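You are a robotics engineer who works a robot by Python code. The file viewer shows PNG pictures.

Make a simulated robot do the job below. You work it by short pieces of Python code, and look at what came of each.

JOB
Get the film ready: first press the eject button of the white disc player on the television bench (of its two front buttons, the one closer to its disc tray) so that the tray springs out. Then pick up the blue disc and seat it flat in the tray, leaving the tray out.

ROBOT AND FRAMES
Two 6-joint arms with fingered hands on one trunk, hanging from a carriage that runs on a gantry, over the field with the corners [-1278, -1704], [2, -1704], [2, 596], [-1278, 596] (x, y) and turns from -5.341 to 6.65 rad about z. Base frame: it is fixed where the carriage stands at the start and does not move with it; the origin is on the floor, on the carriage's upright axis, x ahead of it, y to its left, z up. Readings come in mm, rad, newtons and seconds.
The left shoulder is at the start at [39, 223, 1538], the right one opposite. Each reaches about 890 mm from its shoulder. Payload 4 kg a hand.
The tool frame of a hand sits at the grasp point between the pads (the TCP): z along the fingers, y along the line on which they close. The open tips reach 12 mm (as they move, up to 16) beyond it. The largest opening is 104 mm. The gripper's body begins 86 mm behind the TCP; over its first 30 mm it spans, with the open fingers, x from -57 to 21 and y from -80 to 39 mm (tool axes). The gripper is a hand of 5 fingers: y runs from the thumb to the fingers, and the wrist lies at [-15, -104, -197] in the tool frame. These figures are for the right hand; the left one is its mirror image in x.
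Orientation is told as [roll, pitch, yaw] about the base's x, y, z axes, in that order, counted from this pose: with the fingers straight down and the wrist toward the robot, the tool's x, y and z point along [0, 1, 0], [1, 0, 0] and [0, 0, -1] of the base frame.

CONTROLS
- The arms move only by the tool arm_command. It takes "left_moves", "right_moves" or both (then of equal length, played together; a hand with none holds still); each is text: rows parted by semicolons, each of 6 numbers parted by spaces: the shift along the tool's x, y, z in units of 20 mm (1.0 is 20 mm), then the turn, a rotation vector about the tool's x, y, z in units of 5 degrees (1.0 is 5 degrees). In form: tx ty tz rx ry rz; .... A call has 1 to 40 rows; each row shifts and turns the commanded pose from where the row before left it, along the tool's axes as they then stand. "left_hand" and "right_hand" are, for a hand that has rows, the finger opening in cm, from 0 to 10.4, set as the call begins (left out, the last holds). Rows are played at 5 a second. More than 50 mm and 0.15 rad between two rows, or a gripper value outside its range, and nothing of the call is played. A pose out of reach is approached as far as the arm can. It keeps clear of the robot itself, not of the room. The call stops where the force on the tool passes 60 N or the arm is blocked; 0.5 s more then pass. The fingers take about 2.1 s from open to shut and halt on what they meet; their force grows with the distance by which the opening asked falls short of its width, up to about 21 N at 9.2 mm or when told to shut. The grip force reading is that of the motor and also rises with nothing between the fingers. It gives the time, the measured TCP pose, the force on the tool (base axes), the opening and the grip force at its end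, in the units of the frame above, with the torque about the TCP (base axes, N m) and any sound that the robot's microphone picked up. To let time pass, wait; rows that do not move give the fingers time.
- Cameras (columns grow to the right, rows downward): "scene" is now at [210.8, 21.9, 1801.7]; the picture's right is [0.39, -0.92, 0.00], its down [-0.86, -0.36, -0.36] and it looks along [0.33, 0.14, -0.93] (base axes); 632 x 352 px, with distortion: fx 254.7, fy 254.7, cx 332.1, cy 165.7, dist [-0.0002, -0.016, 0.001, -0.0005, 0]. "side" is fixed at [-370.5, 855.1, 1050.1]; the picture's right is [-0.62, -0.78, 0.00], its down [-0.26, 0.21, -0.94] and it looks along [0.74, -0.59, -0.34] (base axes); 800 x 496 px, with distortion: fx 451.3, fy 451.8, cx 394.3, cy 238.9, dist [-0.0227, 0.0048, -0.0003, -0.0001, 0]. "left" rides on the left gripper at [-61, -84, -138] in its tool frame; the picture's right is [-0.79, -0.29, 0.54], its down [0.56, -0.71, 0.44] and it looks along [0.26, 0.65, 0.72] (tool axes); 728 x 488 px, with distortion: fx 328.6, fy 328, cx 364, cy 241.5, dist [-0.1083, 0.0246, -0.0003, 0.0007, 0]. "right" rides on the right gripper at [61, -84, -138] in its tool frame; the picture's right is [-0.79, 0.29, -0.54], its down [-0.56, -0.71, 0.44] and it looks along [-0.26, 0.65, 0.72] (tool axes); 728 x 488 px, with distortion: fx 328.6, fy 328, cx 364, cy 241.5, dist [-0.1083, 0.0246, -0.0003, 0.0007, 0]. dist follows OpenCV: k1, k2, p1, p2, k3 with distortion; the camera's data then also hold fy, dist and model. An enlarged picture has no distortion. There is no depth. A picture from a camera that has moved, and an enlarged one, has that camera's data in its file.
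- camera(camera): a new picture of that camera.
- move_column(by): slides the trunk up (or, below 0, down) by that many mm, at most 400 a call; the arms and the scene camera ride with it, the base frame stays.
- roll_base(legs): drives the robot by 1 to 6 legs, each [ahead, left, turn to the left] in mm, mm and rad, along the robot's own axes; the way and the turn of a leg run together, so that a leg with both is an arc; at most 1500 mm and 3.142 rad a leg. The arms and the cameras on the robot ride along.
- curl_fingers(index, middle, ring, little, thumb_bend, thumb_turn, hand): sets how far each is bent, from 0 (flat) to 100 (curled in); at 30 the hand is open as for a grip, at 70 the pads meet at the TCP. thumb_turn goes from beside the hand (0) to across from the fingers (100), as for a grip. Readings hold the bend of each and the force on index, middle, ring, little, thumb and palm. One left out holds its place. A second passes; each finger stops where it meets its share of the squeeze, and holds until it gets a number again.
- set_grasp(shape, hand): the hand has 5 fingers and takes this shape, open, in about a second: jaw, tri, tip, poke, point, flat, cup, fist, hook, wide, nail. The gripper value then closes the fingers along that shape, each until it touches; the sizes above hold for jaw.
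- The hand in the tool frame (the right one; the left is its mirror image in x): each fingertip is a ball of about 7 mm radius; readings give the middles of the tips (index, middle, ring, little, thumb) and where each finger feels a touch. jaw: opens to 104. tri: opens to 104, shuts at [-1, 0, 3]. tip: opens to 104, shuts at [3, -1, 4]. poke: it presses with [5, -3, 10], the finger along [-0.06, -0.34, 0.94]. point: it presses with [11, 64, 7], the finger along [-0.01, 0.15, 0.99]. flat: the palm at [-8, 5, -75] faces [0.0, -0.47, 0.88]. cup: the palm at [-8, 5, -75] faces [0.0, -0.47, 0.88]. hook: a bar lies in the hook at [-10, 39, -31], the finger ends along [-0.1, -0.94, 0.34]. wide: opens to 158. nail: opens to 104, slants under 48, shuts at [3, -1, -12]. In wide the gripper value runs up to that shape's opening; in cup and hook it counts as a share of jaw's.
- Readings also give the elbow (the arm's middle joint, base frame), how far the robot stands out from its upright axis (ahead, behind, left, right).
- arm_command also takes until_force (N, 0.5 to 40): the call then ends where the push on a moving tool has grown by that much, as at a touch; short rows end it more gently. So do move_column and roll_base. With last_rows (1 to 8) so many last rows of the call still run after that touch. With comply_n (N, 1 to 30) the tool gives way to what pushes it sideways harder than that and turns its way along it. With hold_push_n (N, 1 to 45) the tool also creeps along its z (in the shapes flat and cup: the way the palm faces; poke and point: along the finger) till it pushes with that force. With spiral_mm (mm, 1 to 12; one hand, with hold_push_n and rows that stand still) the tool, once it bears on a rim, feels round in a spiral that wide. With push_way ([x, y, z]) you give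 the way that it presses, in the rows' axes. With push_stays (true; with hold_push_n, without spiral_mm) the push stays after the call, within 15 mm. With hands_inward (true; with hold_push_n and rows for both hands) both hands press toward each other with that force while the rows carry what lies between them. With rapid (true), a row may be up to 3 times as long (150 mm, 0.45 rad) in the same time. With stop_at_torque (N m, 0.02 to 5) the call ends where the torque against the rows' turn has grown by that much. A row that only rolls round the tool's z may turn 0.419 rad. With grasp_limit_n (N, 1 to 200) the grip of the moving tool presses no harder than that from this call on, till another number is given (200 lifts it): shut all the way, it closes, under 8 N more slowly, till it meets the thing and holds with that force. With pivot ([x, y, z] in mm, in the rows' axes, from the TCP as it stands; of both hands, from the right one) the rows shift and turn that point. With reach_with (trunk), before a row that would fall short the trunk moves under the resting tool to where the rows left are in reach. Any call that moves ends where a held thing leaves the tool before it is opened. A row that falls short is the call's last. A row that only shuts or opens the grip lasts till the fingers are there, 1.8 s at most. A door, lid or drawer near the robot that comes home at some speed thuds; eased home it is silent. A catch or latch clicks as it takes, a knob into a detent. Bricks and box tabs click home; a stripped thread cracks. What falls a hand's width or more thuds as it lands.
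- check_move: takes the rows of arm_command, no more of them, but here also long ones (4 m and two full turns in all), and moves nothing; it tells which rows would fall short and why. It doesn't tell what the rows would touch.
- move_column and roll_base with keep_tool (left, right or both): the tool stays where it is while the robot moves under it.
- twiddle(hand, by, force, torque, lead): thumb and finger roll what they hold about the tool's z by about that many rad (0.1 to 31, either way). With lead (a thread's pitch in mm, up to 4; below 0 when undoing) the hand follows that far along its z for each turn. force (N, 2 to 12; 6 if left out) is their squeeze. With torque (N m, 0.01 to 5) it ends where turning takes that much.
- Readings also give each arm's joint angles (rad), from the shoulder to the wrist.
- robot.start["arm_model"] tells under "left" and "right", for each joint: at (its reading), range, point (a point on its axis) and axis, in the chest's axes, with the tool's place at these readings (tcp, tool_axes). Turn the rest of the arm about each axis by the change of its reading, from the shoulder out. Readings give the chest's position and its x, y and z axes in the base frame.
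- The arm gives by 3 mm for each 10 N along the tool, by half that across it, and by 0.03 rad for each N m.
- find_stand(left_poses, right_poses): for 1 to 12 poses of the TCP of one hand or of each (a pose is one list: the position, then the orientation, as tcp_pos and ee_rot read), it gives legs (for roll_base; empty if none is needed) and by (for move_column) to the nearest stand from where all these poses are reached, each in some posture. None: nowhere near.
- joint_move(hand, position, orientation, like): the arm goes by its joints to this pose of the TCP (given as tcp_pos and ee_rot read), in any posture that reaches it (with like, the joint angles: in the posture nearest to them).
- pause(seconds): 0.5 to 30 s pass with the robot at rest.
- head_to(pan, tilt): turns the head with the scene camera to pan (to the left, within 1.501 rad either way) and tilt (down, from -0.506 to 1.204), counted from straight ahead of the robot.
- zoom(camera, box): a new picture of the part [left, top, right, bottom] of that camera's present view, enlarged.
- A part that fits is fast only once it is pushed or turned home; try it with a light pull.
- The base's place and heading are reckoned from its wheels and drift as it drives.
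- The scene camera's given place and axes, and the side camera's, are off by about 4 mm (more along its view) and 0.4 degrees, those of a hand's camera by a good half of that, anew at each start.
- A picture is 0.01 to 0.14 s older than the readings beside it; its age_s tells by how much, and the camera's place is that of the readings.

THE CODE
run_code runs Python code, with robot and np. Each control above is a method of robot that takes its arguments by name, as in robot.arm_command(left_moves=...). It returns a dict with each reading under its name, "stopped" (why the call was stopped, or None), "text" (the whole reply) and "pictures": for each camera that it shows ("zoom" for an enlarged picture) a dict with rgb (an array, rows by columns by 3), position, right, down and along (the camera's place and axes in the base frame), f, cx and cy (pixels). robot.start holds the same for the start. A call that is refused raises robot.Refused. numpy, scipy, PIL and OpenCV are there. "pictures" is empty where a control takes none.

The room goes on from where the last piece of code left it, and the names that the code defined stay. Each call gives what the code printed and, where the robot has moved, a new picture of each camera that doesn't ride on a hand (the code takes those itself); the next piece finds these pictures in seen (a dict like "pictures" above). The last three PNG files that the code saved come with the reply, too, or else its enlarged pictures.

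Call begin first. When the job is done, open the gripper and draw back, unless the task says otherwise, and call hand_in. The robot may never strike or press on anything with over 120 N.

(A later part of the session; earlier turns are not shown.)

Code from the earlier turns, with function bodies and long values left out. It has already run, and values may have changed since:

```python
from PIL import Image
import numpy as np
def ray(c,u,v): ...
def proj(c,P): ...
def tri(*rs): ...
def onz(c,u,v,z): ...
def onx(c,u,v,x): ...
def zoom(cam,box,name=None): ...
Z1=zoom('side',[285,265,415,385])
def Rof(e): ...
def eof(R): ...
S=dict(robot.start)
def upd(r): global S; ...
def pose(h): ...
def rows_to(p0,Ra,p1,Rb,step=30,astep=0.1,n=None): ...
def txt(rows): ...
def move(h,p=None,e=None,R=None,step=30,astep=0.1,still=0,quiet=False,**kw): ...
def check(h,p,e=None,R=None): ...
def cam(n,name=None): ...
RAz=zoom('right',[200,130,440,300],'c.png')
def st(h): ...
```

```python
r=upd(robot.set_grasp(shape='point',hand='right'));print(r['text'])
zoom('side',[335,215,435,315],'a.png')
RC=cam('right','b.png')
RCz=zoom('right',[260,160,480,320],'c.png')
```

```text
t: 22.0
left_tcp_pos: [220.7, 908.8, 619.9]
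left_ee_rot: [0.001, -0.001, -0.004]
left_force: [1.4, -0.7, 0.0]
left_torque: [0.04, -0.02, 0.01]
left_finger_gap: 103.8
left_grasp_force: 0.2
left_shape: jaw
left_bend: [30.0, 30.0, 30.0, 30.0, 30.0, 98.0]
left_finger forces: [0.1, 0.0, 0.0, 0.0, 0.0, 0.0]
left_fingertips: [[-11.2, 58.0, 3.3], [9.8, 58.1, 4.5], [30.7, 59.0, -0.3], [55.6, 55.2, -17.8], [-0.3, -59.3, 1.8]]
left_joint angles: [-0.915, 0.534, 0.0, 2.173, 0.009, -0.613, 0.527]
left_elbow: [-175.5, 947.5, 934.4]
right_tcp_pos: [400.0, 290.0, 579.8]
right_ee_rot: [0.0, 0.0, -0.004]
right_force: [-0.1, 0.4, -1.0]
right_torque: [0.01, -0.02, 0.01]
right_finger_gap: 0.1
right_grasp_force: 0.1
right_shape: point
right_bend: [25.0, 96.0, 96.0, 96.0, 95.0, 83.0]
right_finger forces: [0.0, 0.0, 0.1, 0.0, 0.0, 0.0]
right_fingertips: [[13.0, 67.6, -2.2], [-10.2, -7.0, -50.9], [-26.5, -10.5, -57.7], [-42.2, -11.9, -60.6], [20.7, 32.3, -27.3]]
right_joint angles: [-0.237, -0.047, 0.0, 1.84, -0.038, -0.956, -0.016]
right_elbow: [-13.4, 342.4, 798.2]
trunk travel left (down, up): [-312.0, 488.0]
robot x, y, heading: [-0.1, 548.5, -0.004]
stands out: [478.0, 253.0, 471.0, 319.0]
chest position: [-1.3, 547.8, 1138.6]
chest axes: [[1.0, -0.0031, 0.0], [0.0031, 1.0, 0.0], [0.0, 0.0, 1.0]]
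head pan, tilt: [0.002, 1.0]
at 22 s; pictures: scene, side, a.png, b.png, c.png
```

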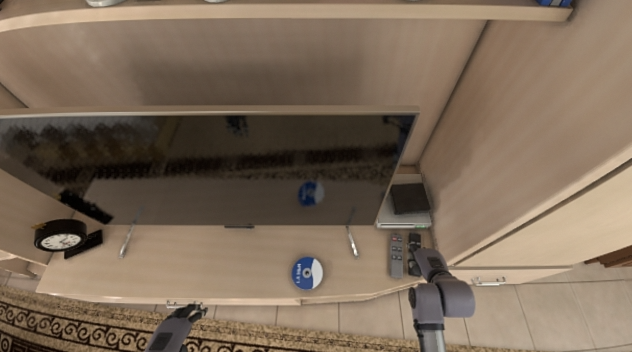

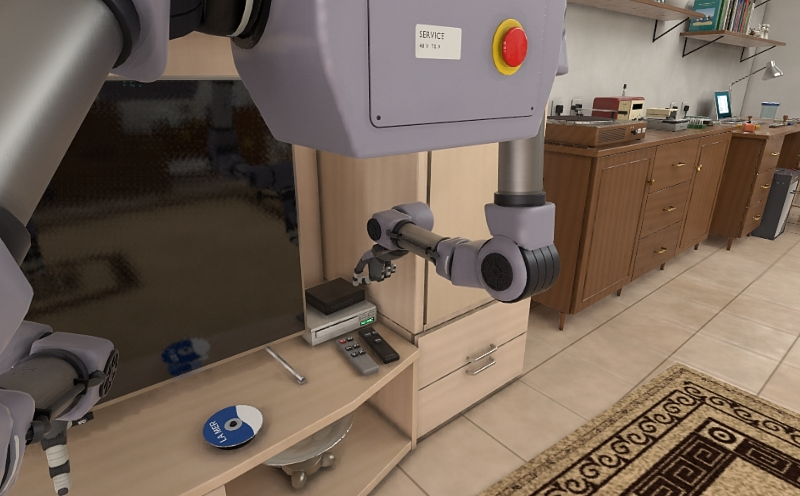

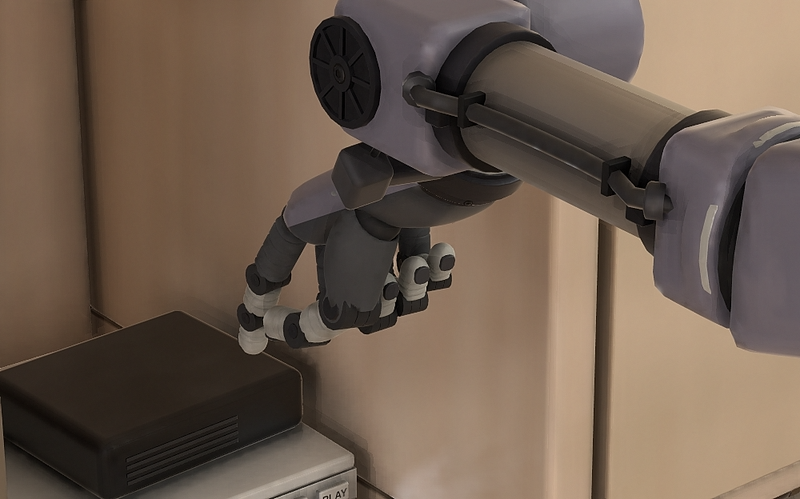

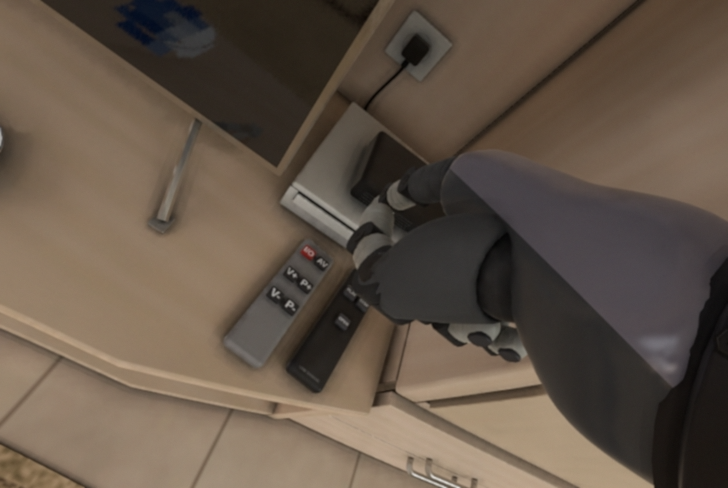

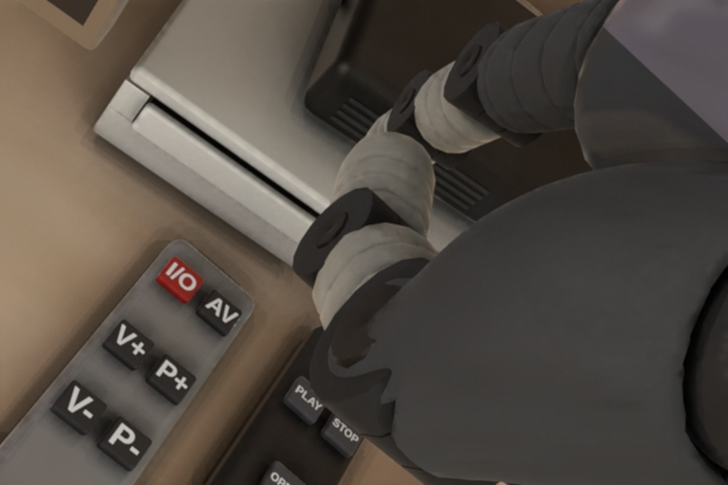

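```python
def curl(h,**kw):
    r=upd(robot.curl_fingers(hand=h,**kw))
    print(kw,'bend',[float(x) for x in S[h+'_bend']],'tips',np.array(S[h+'_fingertips']).tolist())
    return r
for b in [0,10,20,30,40,50]:
    curl('right',index=b,middle=b,thumb_bend=b,thumb_turn=98)
curl('right',index=10,middle=96,thumb_bend=50,thumb_turn=50)
curl('right',thumb_bend=50,thumb_turn=0)
curl('right',thumb_bend=0,thumb_turn=0)
curl('right',thumb_bend=0,thumb_turn=50)
curl('right',thumb_bend=0,thumb_turn=75)
curl('right',thumb_bend=60,thumb_turn=100)
zoom('side',[335,215,435,315],'a.png')
RC=cam('right','b.png')
```

```text
{'index': 0, 'middle': 0, 'thumb_bend': 0, 'thumb_turn': 98} bend [13.0, 83.0, 99.0, 100.0, 36.0, 93.0] tips [[14.5, 81.5, -10.0], [-9.9, 0.3, -28.8], [-25.6, -9.5, -61.8], [-42.1, -11.7, -67.3], [6.7, -58.5, 1.9]]
{'index': 10, 'middle': 10, 'thumb_bend': 10, 'thumb_turn': 98} bend [10.0, 62.0, 99.0, 100.0, 16.0, 94.0] tips [[13.8, 84.0, -12.2], [-10.4, 23.9, -7.0], [-25.6, -9.5, -61.8], [-42.1, -11.7, -67.3], [4.1, -72.5, -4.4]]
{'index': 20, 'middle': 20, 'thumb_bend': 20, 'thumb_turn': 98} bend [21.0, 31.0, 99.0, 100.0, 10.0, 94.0] tips [[12.0, 71.6, -3.3], [-10.2, 58.7, 0.0], [-25.6, -9.5, -61.8], [-42.1, -11.7, -67.3], [3.6, -68.1, -2.1]]
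{'index': 30, 'middle': 30, 'thumb_bend': 30, 'thumb_turn': 98} bend [30.0, 30.0, 99.0, 100.0, 35.0, 96.0] tips [[11.5, 58.8, 2.4], [-9.6, 59.1, 4.2], [-25.6, -9.5, -61.8], [-42.1, -11.7, -67.3], [3.0, -58.9, 1.8]]
{'index': 40, 'middle': 40, 'thumb_bend': 40, 'thumb_turn': 98} bend [30.0, 40.0, 99.0, 100.0, 39.0, 96.0] tips [[11.5, 58.8, 2.4], [-9.3, 45.2, 3.9], [-25.6, -9.5, -61.8], [-42.1, -11.7, -67.3], [3.4, -48.6, 4.1]]
{'index': 50, 'middle': 50, 'thumb_bend': 50, 'thumb_turn': 98} bend [44.0, 50.0, 99.0, 100.0, 47.0, 98.0] tips [[9.8, 40.7, 4.4], [-10.2, 33.0, 4.7], [-25.6, -9.5, -61.8], [-42.1, -11.7, -67.3], [2.9, -36.0, 2.6]]
{'index': 10, 'middle': 96, 'thumb_bend': 50, 'thumb_turn': 50} bend [16.0, 77.0, 99.0, 100.0, 49.0, 67.0] tips [[12.8, 78.5, -8.4], [-9.6, -3.2, -11.6], [-25.6, -9.5, -61.8], [-42.1, -11.7, -67.3], [45.1, -34.6, -4.4]]
{'thumb_bend': 50, 'thumb_turn': 0} bend [8.0, 90.0, 99.0, 100.0, 56.0, 33.0] tips [[14.1, 86.6, -14.1], [-9.8, -17.2, -38.2], [-25.6, -9.5, -61.8], [-42.1, -11.7, -67.3], [83.2, -25.0, -32.1]]
{'thumb_bend': 0, 'thumb_turn': 0} bend [9.0, 96.0, 99.0, 100.0, 4.0, 3.0] tips [[14.4, 84.1, -11.3], [-10.3, -9.8, -51.3], [-25.6, -9.5, -61.8], [-42.1, -11.7, -67.3], [107.0, -48.3, -86.1]]
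{'thumb_bend': 0, 'thumb_turn': 50} bend [9.0, 96.0, 99.0, 100.0, 15.0, 30.0] tips [[13.8, 84.5, -11.4], [-10.3, -9.8, -51.3], [-25.6, -9.5, -61.8], [-42.1, -11.7, -67.3], [90.8, -59.5, -46.0]]
{'thumb_bend': 0, 'thumb_turn': 75} bend [9.0, 96.0, 99.0, 100.0, 5.0, 64.0] tips [[13.3, 84.4, -13.7], [-10.3, -9.8, -51.3], [-25.6, -9.5, -61.8], [-42.1, -11.7, -67.3], [50.2, -77.0, -16.7]]
{'thumb_bend': 60, 'thumb_turn': 100} bend [9.0, 96.0, 99.0, 100.0, 60.0, 98.0] tips [[13.3, 84.4, -13.7], [-10.3, -9.8, -51.3], [-25.6, -9.5, -61.8], [-42.1, -11.7, -67.3], [5.2, -22.0, 2.8]]
at 37 s; pictures: scene, side, a.png, b.png
```

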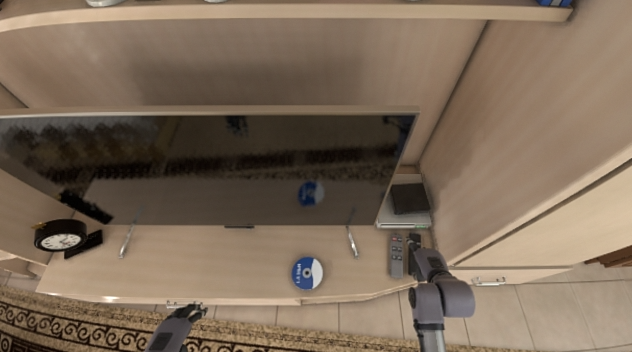

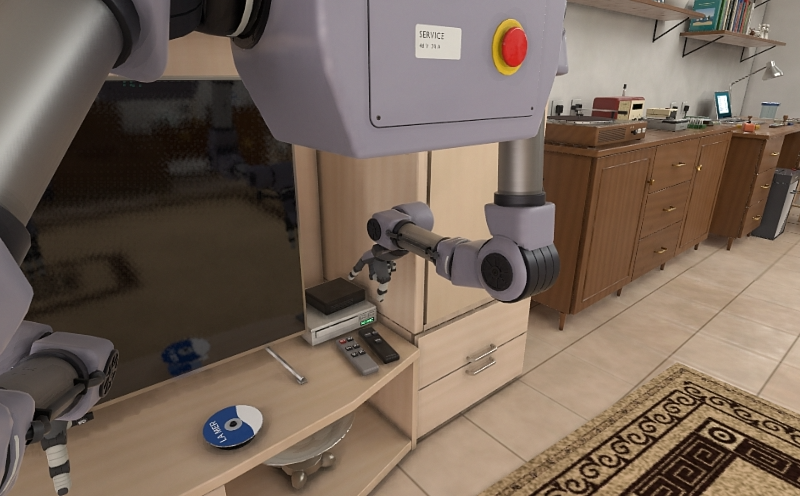

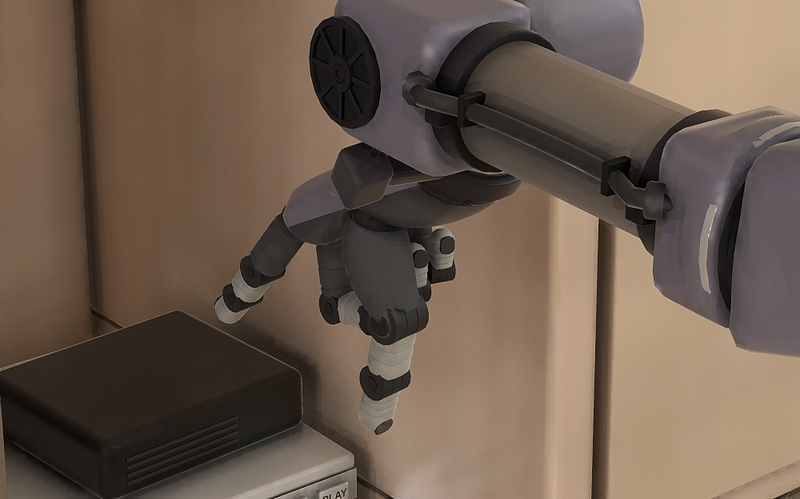

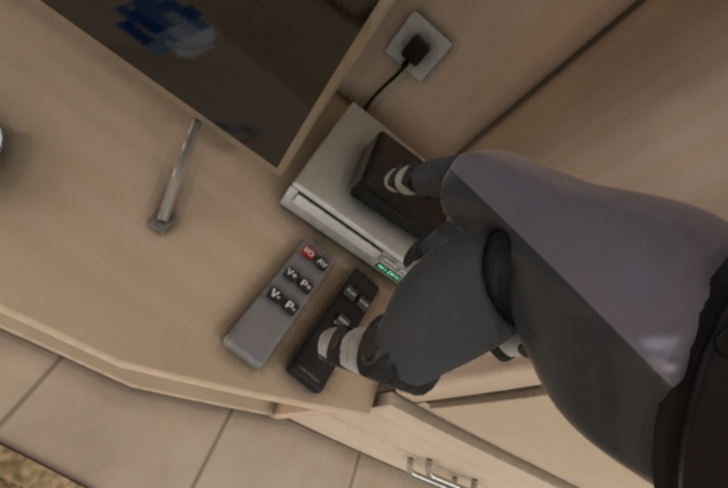

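```python
def zc(camn,P,half,name=None,ref=None):
    c=cam(camn) if ref is None else ref
    u,v=proj(c,P)[0];H,W=c['rgb'].shape[:2]
    hw=half;hh=half*H/W
    u=min(max(u,hw),W-hw);v=min(max(v,hh),H-hh)
    return zoom(camn,[int(u-hw),int(v-hh),int(u+hw),int(v+hh)],name)
move('right',[400,235,580],still=2)
V1f=cam('right');V1=zc('right',[590,260,380],110,'a.png',V1f)
move('right',[340,250,440],still=2)
V2f=cam('right');V2=zc('right',[590,260,380],130,'b.png',V2f)
move('right',[450,240,470],still=2)
V3f=cam('right');V3=zc('right',[590,260,380],160,'c.png',V3f)
```

```text
right pos [400.5 235.6 579.4] rot [0.0, 0.0, -0.004] F [-0.2 -0.8 -0.5] gap 93.8 grip 0.1 elbow [-17.5 278.  799.7] stopped None
   q [-0.25, 0.14, 0.0, 1.84, 0.11, -0.94, 0.04] ff [0.0, 0.0, 0.0, 0.0, 0.1, 0.1]
   ! right joints allow a turn about the tool's z of: [2.443, -2.094]
right pos [339.3 251.7 441.5] rot [0.0, 0.0, -0.004] F [-0.2 -0.1  0.6] gap 93.9 grip 0.0 elbow [-30.  303.6 801.4] stopped None
   q [-0.28, 0.06, 0.0, 1.41, 0.08, -0.48, -0.02] ff [0.1, 0.0, 0.0, 0.0, 0.1, 0.1]
   ! right joints allow a turn about the tool's z of: [2.793, -2.967]
right pos [450.9 239.  469.8] rot [0.0, 0.0, -0.004] F [0.4 0.  0.3] gap 93.9 grip 0.1 elbow [ 65.  297.9 797.7] stopped None
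   q [-0.01, 0.08, 0.0, 1.25, 0.11, -0.6, -0.04] ff [0.0, 0.0, 0.0, 0.1, 0.0, 0.0]
   ! right joints allow a turn about the tool's z of: [2.094, -1.571]
at 41 s; pictures: scene, side, a.png, b.png, c.png
```

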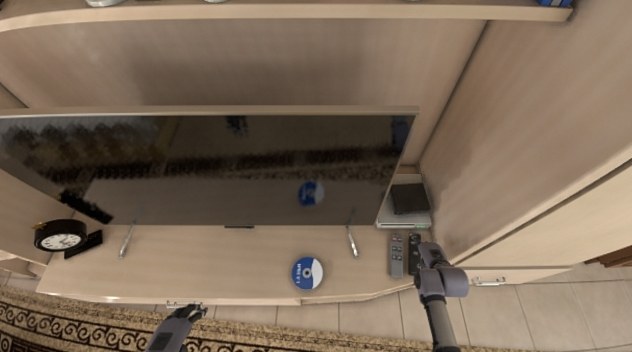

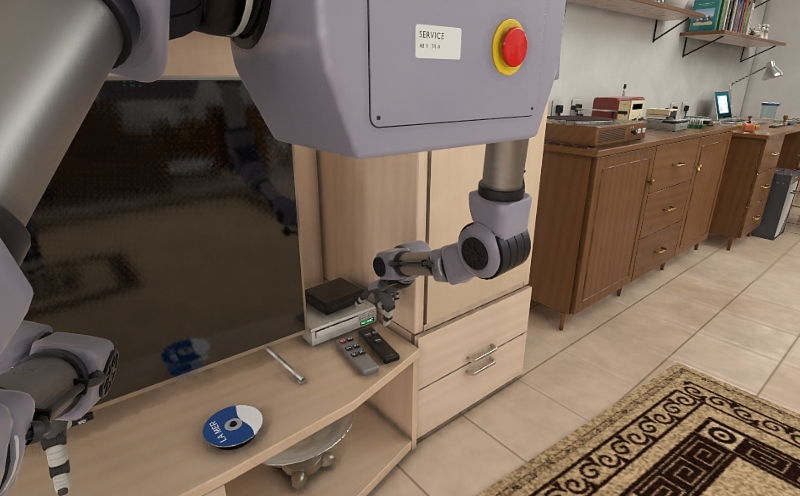

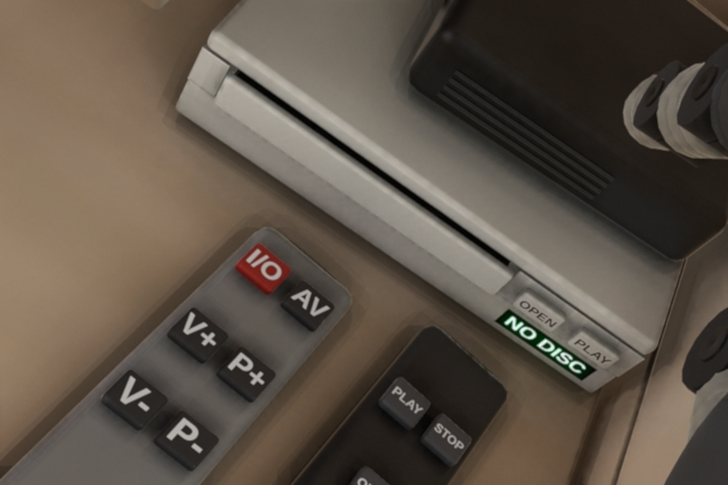

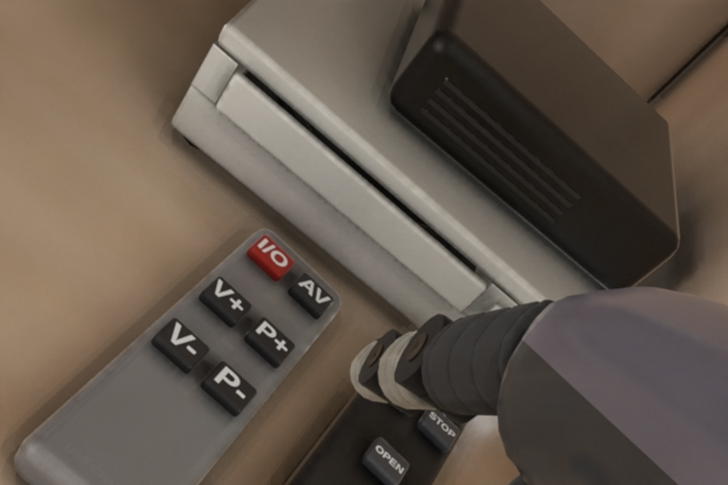

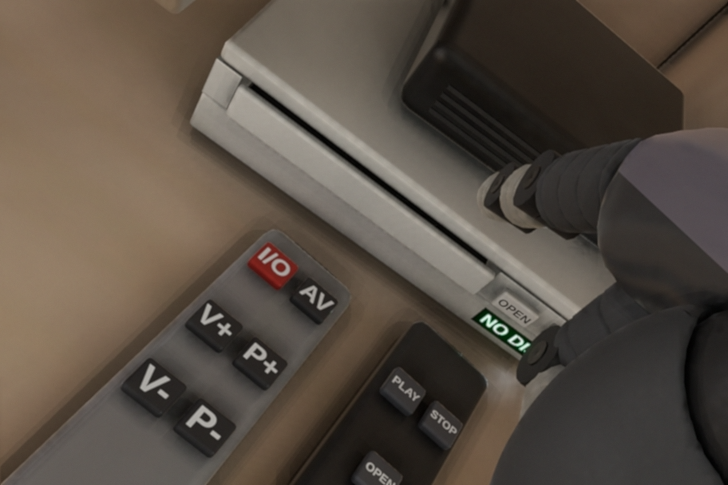

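```python
def T(name,*a):
    P,res=tri(*[ray(c,u,v) for c,u,v in a]);print(name,P,res);return P
T('IO',(V1,264,265),(V2,272,252),(V3,274,262))
T('P-',(V1,186,437),(V2,229,386),(V3,204,425))
T('STOP',(V1,449,437),(V2,442,425),(V3,443,421))
T('slot TL',(V1,231,66),(V2,240,65),(V3,243,78))
T('slot TR',(V1,511,262),(V2,476,268),(V3,492,262))
T('tray front BL',(V1,214,103),(V2,217,107),(V3,227,112))
T('tray front BR',(V1,499,293),(V2,461,311),(V3,476,293))
T('body BL',(V1,177,108),(V2,172,123),(V3,191,123))
T('body top L',(V1,210,35),(V2,224,28),(V3,225,44))
T('OPEN',(V1,538,314),(V3,514,312))
T('OPEN',(V1,538,314),(V3,514,312),(RAz,468,76))
T('OPEN',(V1,538,314),(V3,514,312),(Z1,457,217))
T('PLAY',(V1,592,353),(RAz,505,103))
T('PLAY',(V1,592,353),(Z1,491,206))
T('body BR',(V1,590,393),(RAz,507,143))
T('box corner',(V1,411,80),(V2,392,100),(V3,403,97))
T('cab corner',(V1f,0,0),(V2f,0,0)) if False else None
Image.fromarray(V1f['rgb']).save('a.png');Image.fromarray(V2f['rgb']).save('b.png');Image.fromarray(V3f['rgb']).save('c.png')
```

```text
IO [554.14 292.45 377.36] [0.0, 0.5, 0.5]
P- [478.88 281.08 374.56] [0.3, 0.1, 0.2]
STOP [534.41 197.01 377.26] [0.2, 0.2, 0.3]
slot TL [606.49 344.85 401.19] [0.4, 0.2, 0.6]
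slot TR [607.9  212.55 401.44] [1.7, 2.9, 1.3]
tray front BL [602.25 343.57 383.17] [0.4, 0.3, 0.6]
tray front BR [607.12 204.92 380.99] [0.6, 0.8, 0.5]
body BL [607.68 356.36 360.16] [0.1, 0.6, 0.6]
body top L [607.45 357.02 408.15] [0.3, 0.4, 0.6]
OPEN [601.87 187.04 390.39] [0.3, 0.3]
OPEN [601.42 187.21 391.  ] [0.3, 0.4, 0.2]
OPEN [616.42 182.25 376.78] [1.8, 2.4, 3.1]
PLAY [598.21 158.75 394.64] [0.4, 0.4]
PLAY [617.89 151.82 374.38] [2.5, 2.5]
body BR [604.48 139.07 364.45] [1.3, 1.3]
box corner [646.23 286.63 415.1 ] [0.1, 0.1, 0.2]
at 41 s; pictures: a.png, b.png, c.png
```

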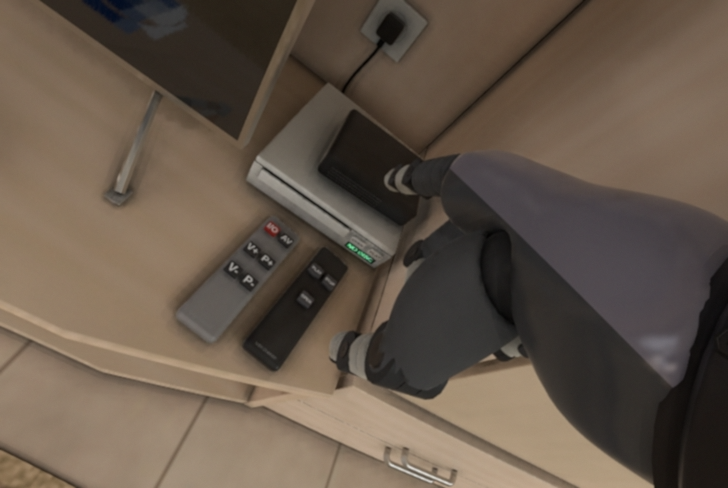

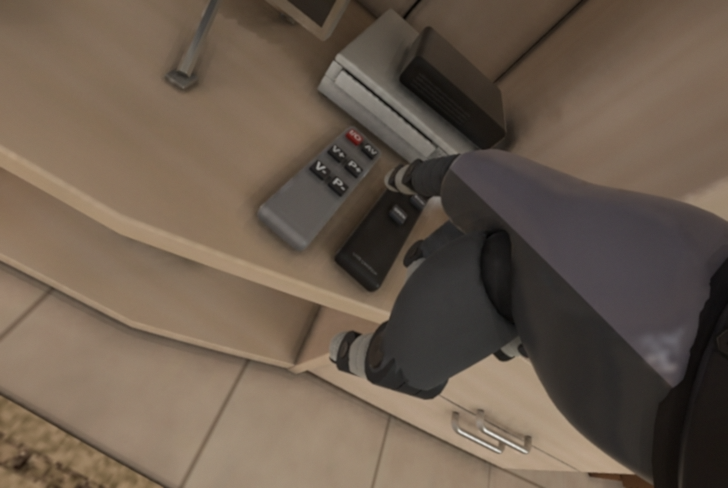

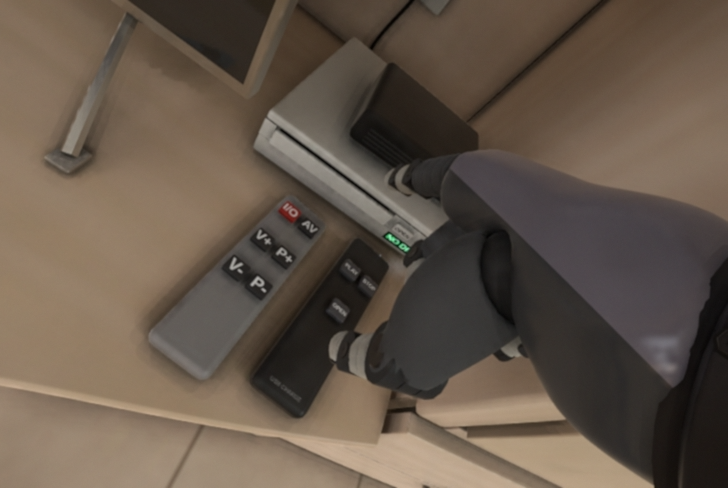

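```python
move('right',[440,270,620],e=[0,0,-0.55])
r=upd(robot.move_column(by=-130));st('right');st('left');print(S['chest position'])
curl('right',index=17,thumb_bend=10,thumb_turn=5)
r=upd(robot.pause(seconds=2.5));print(np.array(S['right_fingertips']),S['right_bend'])
zoom('side',[325,245,445,345],'a.png')
RC=cam('right','b.png')
```

```text
right pos [437.7 270.7 617.8] rot [0.0, 0.0, -0.552] F [-0.9 -0.7 -1.3] gap 93.9 grip 0.0 elbow [ 32.3 374.4 799.4] stopped None
   q [-0.1, -0.15, 0.0, 1.76, -0.49, -1.1, 0.59] ff [0.0, 0.1, 0.1, 0.1, 0.1, 0.1]
   ! right joints allow a turn about the tool's z of: [0.175, -2.618]
right pos [438.6 270.3 489.7] rot [0.001, -0.003, -0.551] F [ 0.1  0.2 -0.2] gap 93.9 grip 0.1 elbow [ 34.2 376.5 665.9] stopped None
   q [-0.1, -0.15, 0.0, 1.77, -0.49, -1.1, 0.58] ff [0.0, 0.0, 0.0, 0.0, 0.1, 0.1]
left pos [221.6 908.1 489.8] rot [0.001, -0.001, -0.004] F [-0.3 -0.6  0.4] gap 103.8 grip 0.0 elbow [-174.3  950.5  805. ] stopped None
   q [-0.92, 0.54, 0.0, 2.17, 0.01, -0.61, 0.53] ff [0.0, 0.0, 0.0, 0.0, 0.1, 0.0]
[-0.3, 548.9, 1008.9]
{'index': 17, 'thumb_bend': 10, 'thumb_turn': 5} bend [16.0, 96.0, 99.0, 100.0, 0.0, 72.0] tips [[12.7, 77.3, -5.9], [-10.3, -9.8, -51.3], [-25.6, -9.5, -61.8], [-42.1, -11.7, -67.3], [37.8, -74.7, -11.3]]
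[[ 12.7  77.3  -5.9]
 [-10.3  -9.8 -51.3]
 [-25.6  -9.5 -61.8]
 [-42.1 -11.7 -67.3]
 [106.9 -45.1 -79.8]] [16.0, 96.0, 99.0, 100.0, 16.0, 5.0]
at 49 s; pictures: scene, side, a.png, b.png
```

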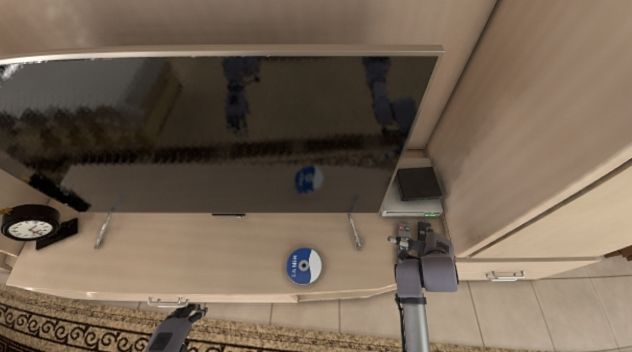

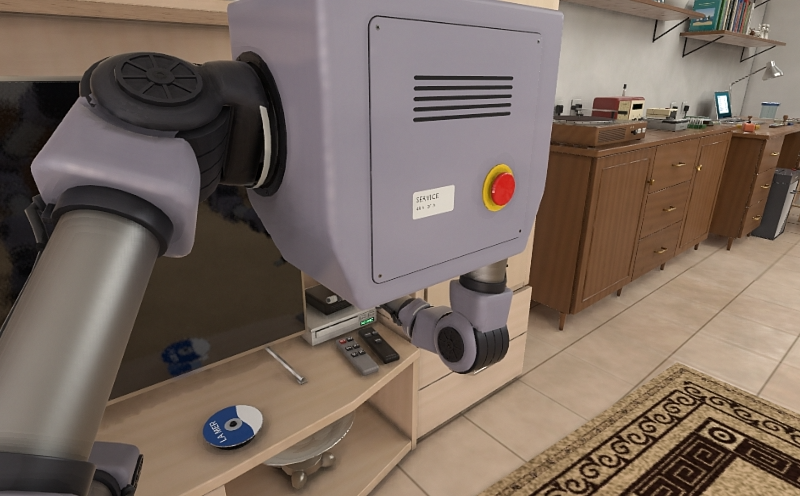

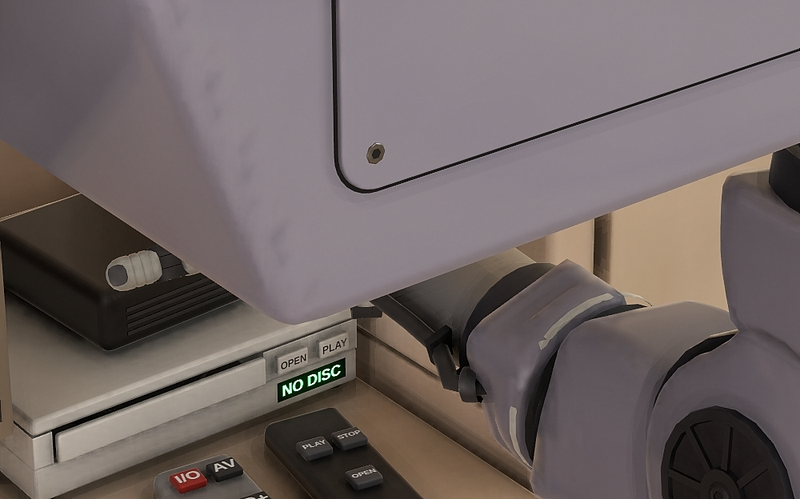

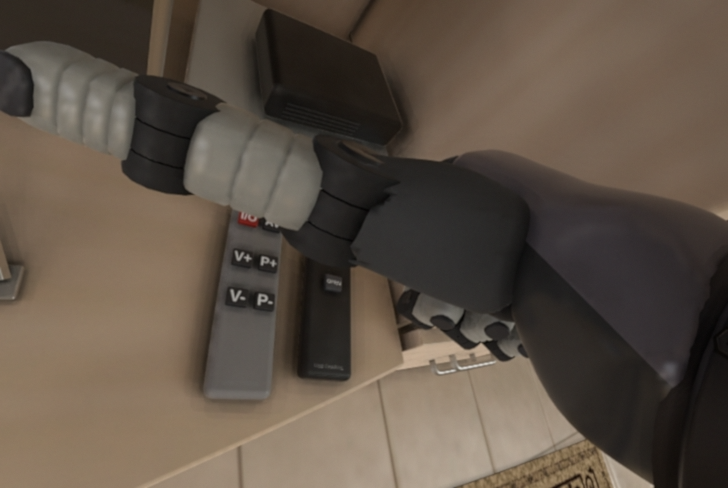

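```python
curl('right',thumb_bend=0,thumb_turn=38)
r=upd(robot.pause(seconds=1.5));print(np.array(S['right_fingertips']),S['right_bend'])
def tips(h):
    p,R=pose(h);return p+np.array(S[h+'_fingertips'])@R.T
def tipto(h,P,e,i=0,**kw):
    R=Rof(e);t=np.array(S[h+'_fingertips'][i])
    return move(h,np.array(P)-R@t,e=e,**kw)
E1=[0,0,-0.55]
tipto('right',[555,195,440],E1,step=15,still=2)
print(tips('right'))
W1f=cam('right','a.png');W1=zc('right',[590,190,400],110,'b.png',W1f)
print(proj(W1,tips('right')[0]),proj(W1,[602,187,391]))
```

```text
{'thumb_bend': 0, 'thumb_turn': 38} bend [16.0, 96.0, 99.0, 100.0, 6.0, 33.0] tips [[12.7, 77.3, -5.9], [-10.3, -9.8, -51.3], [-25.6, -9.5, -61.8], [-42.1, -11.7, -67.3], [88.4, -65.2, -46.0]]
[[ 12.7  77.3  -5.9]
 [-10.3  -9.8 -51.3]
 [-25.6  -9.5 -61.8]
 [-42.1 -11.7 -67.3]
 [ 85.  -66.3 -41.2]] [16.0, 96.0, 99.0, 100.0, 8.0, 36.0]
right pos [480.2 225.2 434.4] rot [0.001, -0.001, -0.551] F [-0.4  0.5  1. ] gap 148.8 grip 0.0 elbow [ 74.9 328.3 667.3] stopped None
   q [0.02, 0.0, 0.0, 1.46, -0.4, -0.94, 0.69] ff [0.0, 0.0, 0.0, 0.0, 0.0, 0.1]
   ! right joints allow a turn about the tool's z of: [2.269, -2.618]
[[552.7  195.55 440.39]
 [466.39 221.54 485.68]
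 [458.62 208.34 496.16]
 [448.1  195.43 501.65]
 [468.63 331.56 476.72]]
[[474.26 283.65]] [[351.99 233.59]]
at 54 s; pictures: scene, side, a.png, b.png
```

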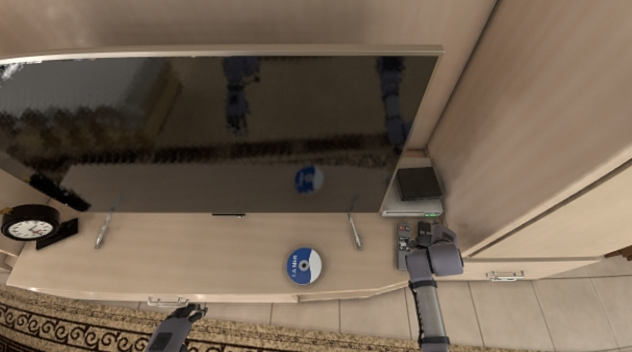

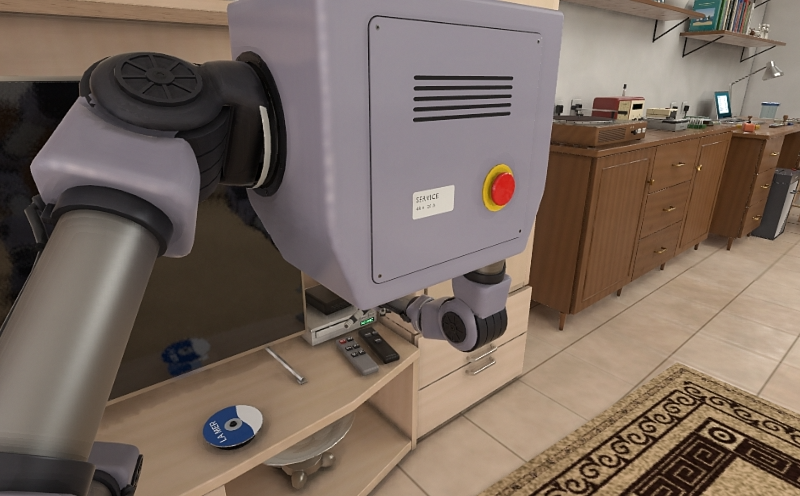

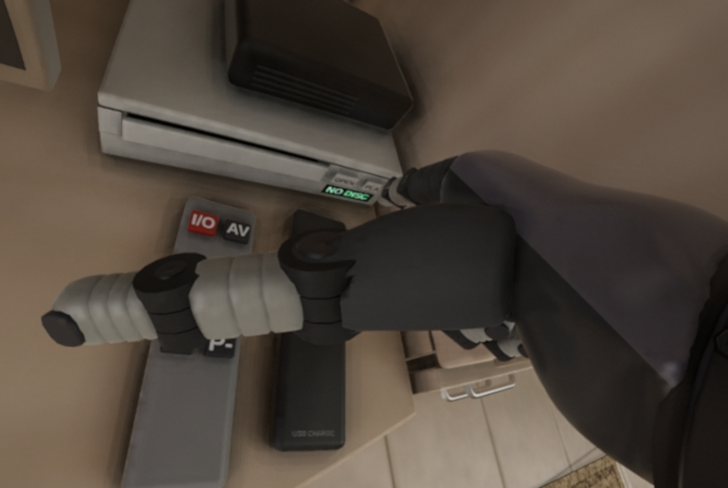

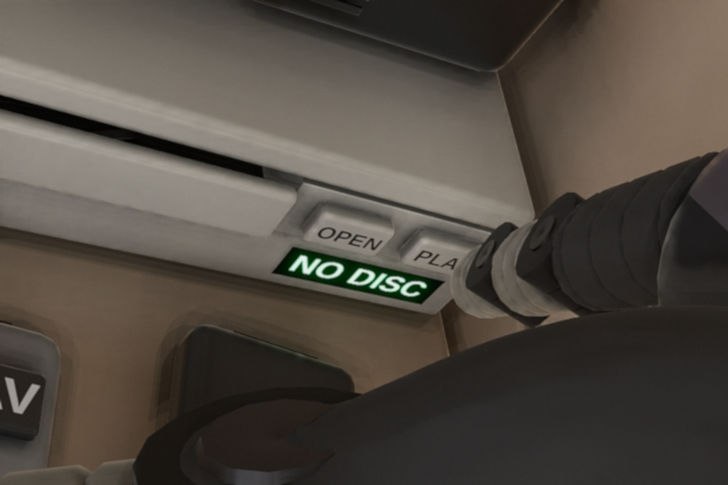

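```python
T('OPEN',(V1,538,314),(V3,514,312),(W1,349,238))
tipto('right',[582,186,392],E1,step=10,still=2)
print(tips('right'))
W2f=cam('right','a.png');W2=zc('right',[595,190,395],70,'b.png',W2f)
print(proj(W2,tips('right')[0]),proj(W2,[602,187,391]))
zoom('side',[340,295,404,335],'c.png')
```

```text
OPEN [601.97 186.99 389.91] [0.5, 0.3, 0.6]
right pos [509.5 214.8 384.6] rot [-0.001, -0.001, -0.551] F [-0.1  0.   0.1] gap 149.2 grip 0.0 elbow [121.  316.8 674.5] stopped None
   q [0.15, 0.02, 0.0, 1.13, -0.44, -0.76, 0.79] ff [0.1, 0.0, 0.0, 0.0, 0.0, 0.0]
   ! right joints allow a turn about the tool's z of: [1.396, -1.745]
[[582.01 185.16 390.56]
 [495.74 211.23 435.9 ]
 [487.98 198.05 446.42]
 [477.47 185.15 451.93]
 [497.97 321.23 426.75]]
[[393.37 360.37]] [[355.43 230.66]]
at 55 s; pictures: scene, side, a.png, b.png, c.png
```

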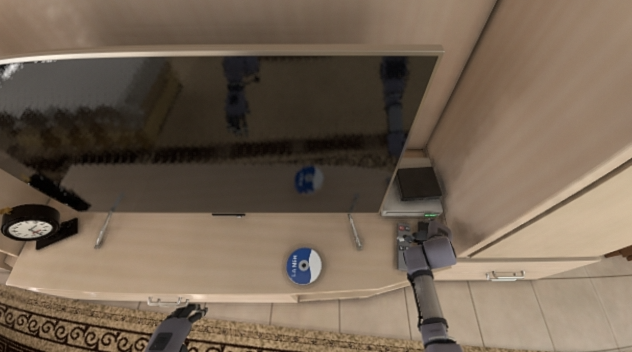

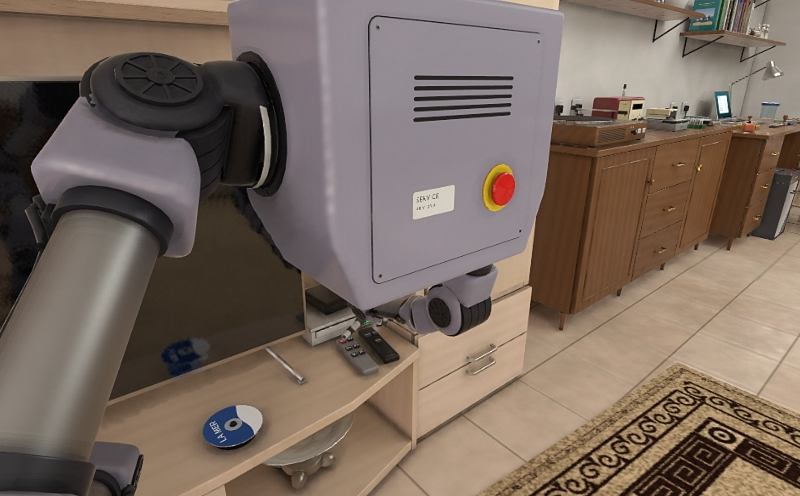

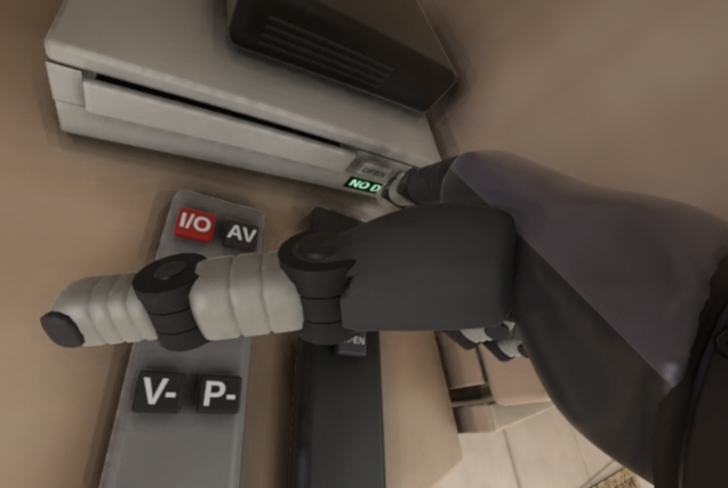

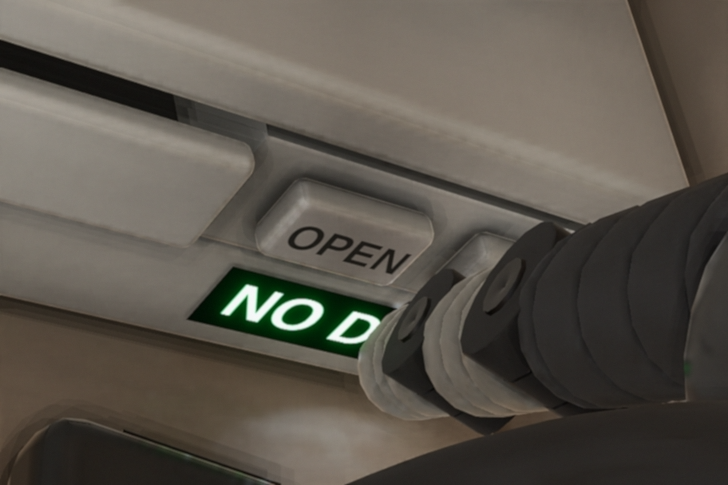

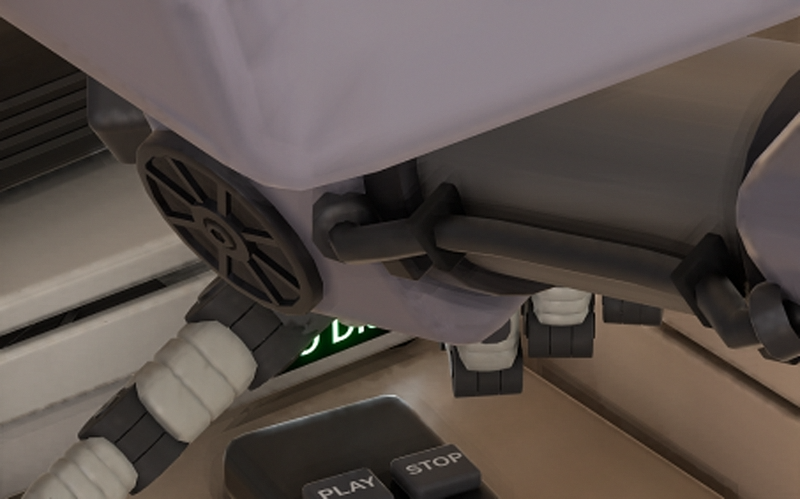

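```python
T('OPEN',(V1,538,314),(V3,514,312),(W1,349,238),(W2,349,250))
tipto('right',[588,188,390.5],E1,step=5,still=2)
print(tips('right')[0])
p,R=pose('right')
d=R.T@np.array([1.,0,0])
rows=[list(d*1.5/20)+[0,0,0]]*10+[list(-d*4/20)+[0,0,0]]*2
r=upd(robot.arm_command(right_moves=txt(rows),until_force=4.5,last_rows=2))
st('right');print(tips('right')[0])
W3f=cam('right','a.png')
```

```text
OPEN [601.52 186.99 389.7 ] [1.0, 0.6, 0.2, 1.4]
right pos [517.  218.9 384.4] rot [-0.001, -0.001, -0.551] F [-0.2  0.9 -0.2] gap 149.3 grip 0.0 elbow [125.3 320.2 676. ] stopped None
   q [0.17, 0.02, 0.0, 1.11, -0.45, -0.76, 0.8] ff [0.0, 0.0, 0.0, 0.1, 0.1, 0.0]
   ! right joints allow a turn about the tool's z of: [1.222, -1.745]
[589.51 189.26 390.36]
right pos [517.1 219.1 384.1] rot [0.001, -0.001, -0.549] F [ 0.8 -0.4 -0.6] gap 149.3 grip 0.2 elbow [125.3 318.7 671.7] stopped None
   q [0.17, 0.02, 0.0, 1.1, -0.45, -0.75, 0.8] ff [0.0, 0.0, 0.0, 0.1, 0.0, 0.0]
   ! right joints allow a turn about the tool's z of: [1.222, -1.745]
   ! a touch in row 8; it went on from row 11
   ! heard: click
[589.81 189.85 391.29]
at 60 s; pictures: scene, side, a.png
```

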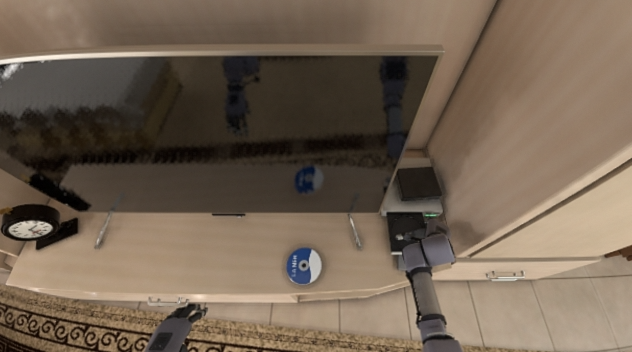

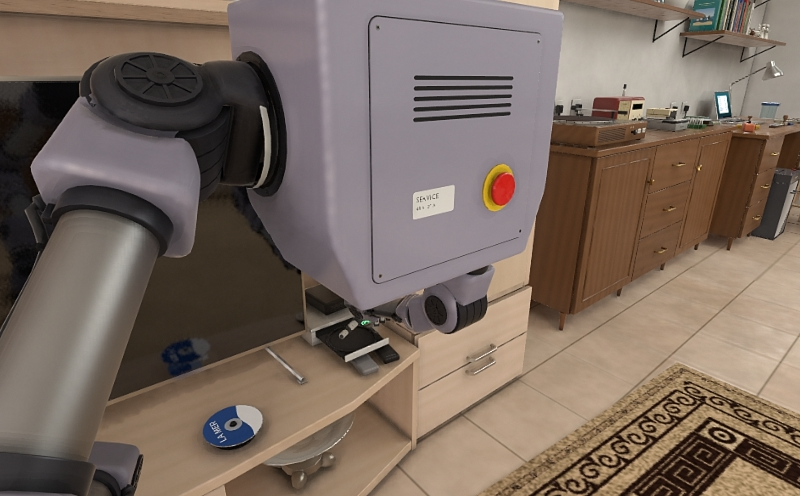

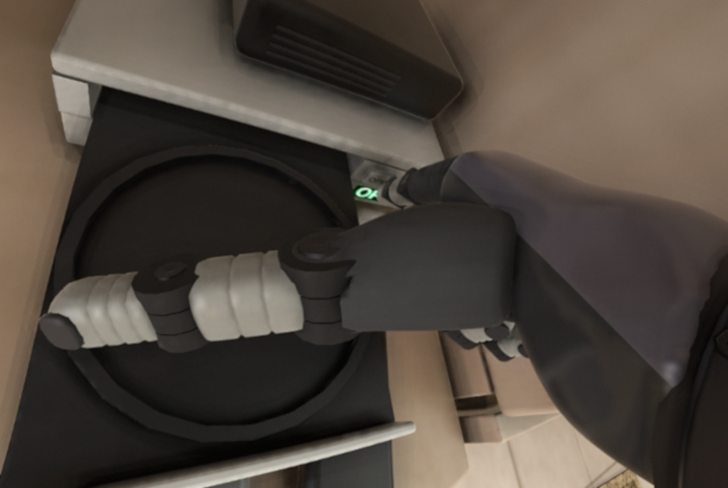

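```python
p,R=pose('right')
move('right',p+[-8,0,50],step=12,quiet=True)
move('right',[460,235,490],step=15,quiet=True)
curl('right',thumb_bend=0,thumb_turn=98);r=upd(robot.pause(seconds=2))
move('right',[460,225,480],e=[0,0,-0.3],step=15,still=2)
U1f=cam('right');U1=zc('right',[535,275,390],170,'a.png',U1f)
move('right',[380,235,450],e=[0,0,-0.3],step=15,still=2)
U2f=cam('right');U2=zc('right',[535,275,390],170,'b.png',U2f)
move('right',[470,250,540],e=[0,0.25,-0.3],step=15,still=2)
U3f=cam('right');U3=zc('right',[535,275,390],130,'c.png',U3f)
```

```text
{'thumb_bend': 0, 'thumb_turn': 98} bend [17.0, 96.0, 99.0, 100.0, 1.0, 64.0] tips [[12.4, 77.2, -5.9], [-10.3, -9.8, -51.3], [-25.6, -9.5, -61.8], [-42.1, -11.7, -67.3], [50.3, -77.8, -17.9]]
right pos [460.9 225.1 482.4] rot [0.001, 0.005, -0.296] F [-0.7 -0.2 -0.6] gap 138.8 grip 0.0 elbow [ 48.2 301.4 660.9] stopped None
   q [-0.06, 0.07, 0.0, 1.74, -0.14, -1.07, 0.35] ff [0.0, 0.1, 0.0, 0.0, 0.0, 0.1]
   ! right joints allow a turn about the tool's z of: [2.269, -2.443]
right pos [380.2 232.9 450.8] rot [0.002, 0.004, -0.297] F [ 1.  -0.2 -0.2] gap 138.9 grip 0.1 elbow [-34.7 310.3 672.5] stopped None
   q [-0.3, 0.05, 0.0, 1.84, -0.18, -0.94, 0.38] ff [0.0, 0.0, 0.1, 0.1, 0.1, 0.1]
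   ! right joints allow a turn about the tool's z of: [2.094, -2.443]
right pos [467.7 253.6 538.3] rot [-0.001, 0.248, -0.306] F [-0.3 -0.2  0.7] gap 139.0 grip 0.1 elbow [115.9 315.8 670. ] stopped None
   q [0.14, 0.02, 0.0, 1.78, -0.09, -1.54, 0.29] ff [0.1, 0.0, 0.0, 0.1, 0.0, 0.1]
   ! right joints allow a turn about the tool's z of: [1.571, -1.92]
at 71 s; pictures: scene, side, a.png, b.png, c.png
```

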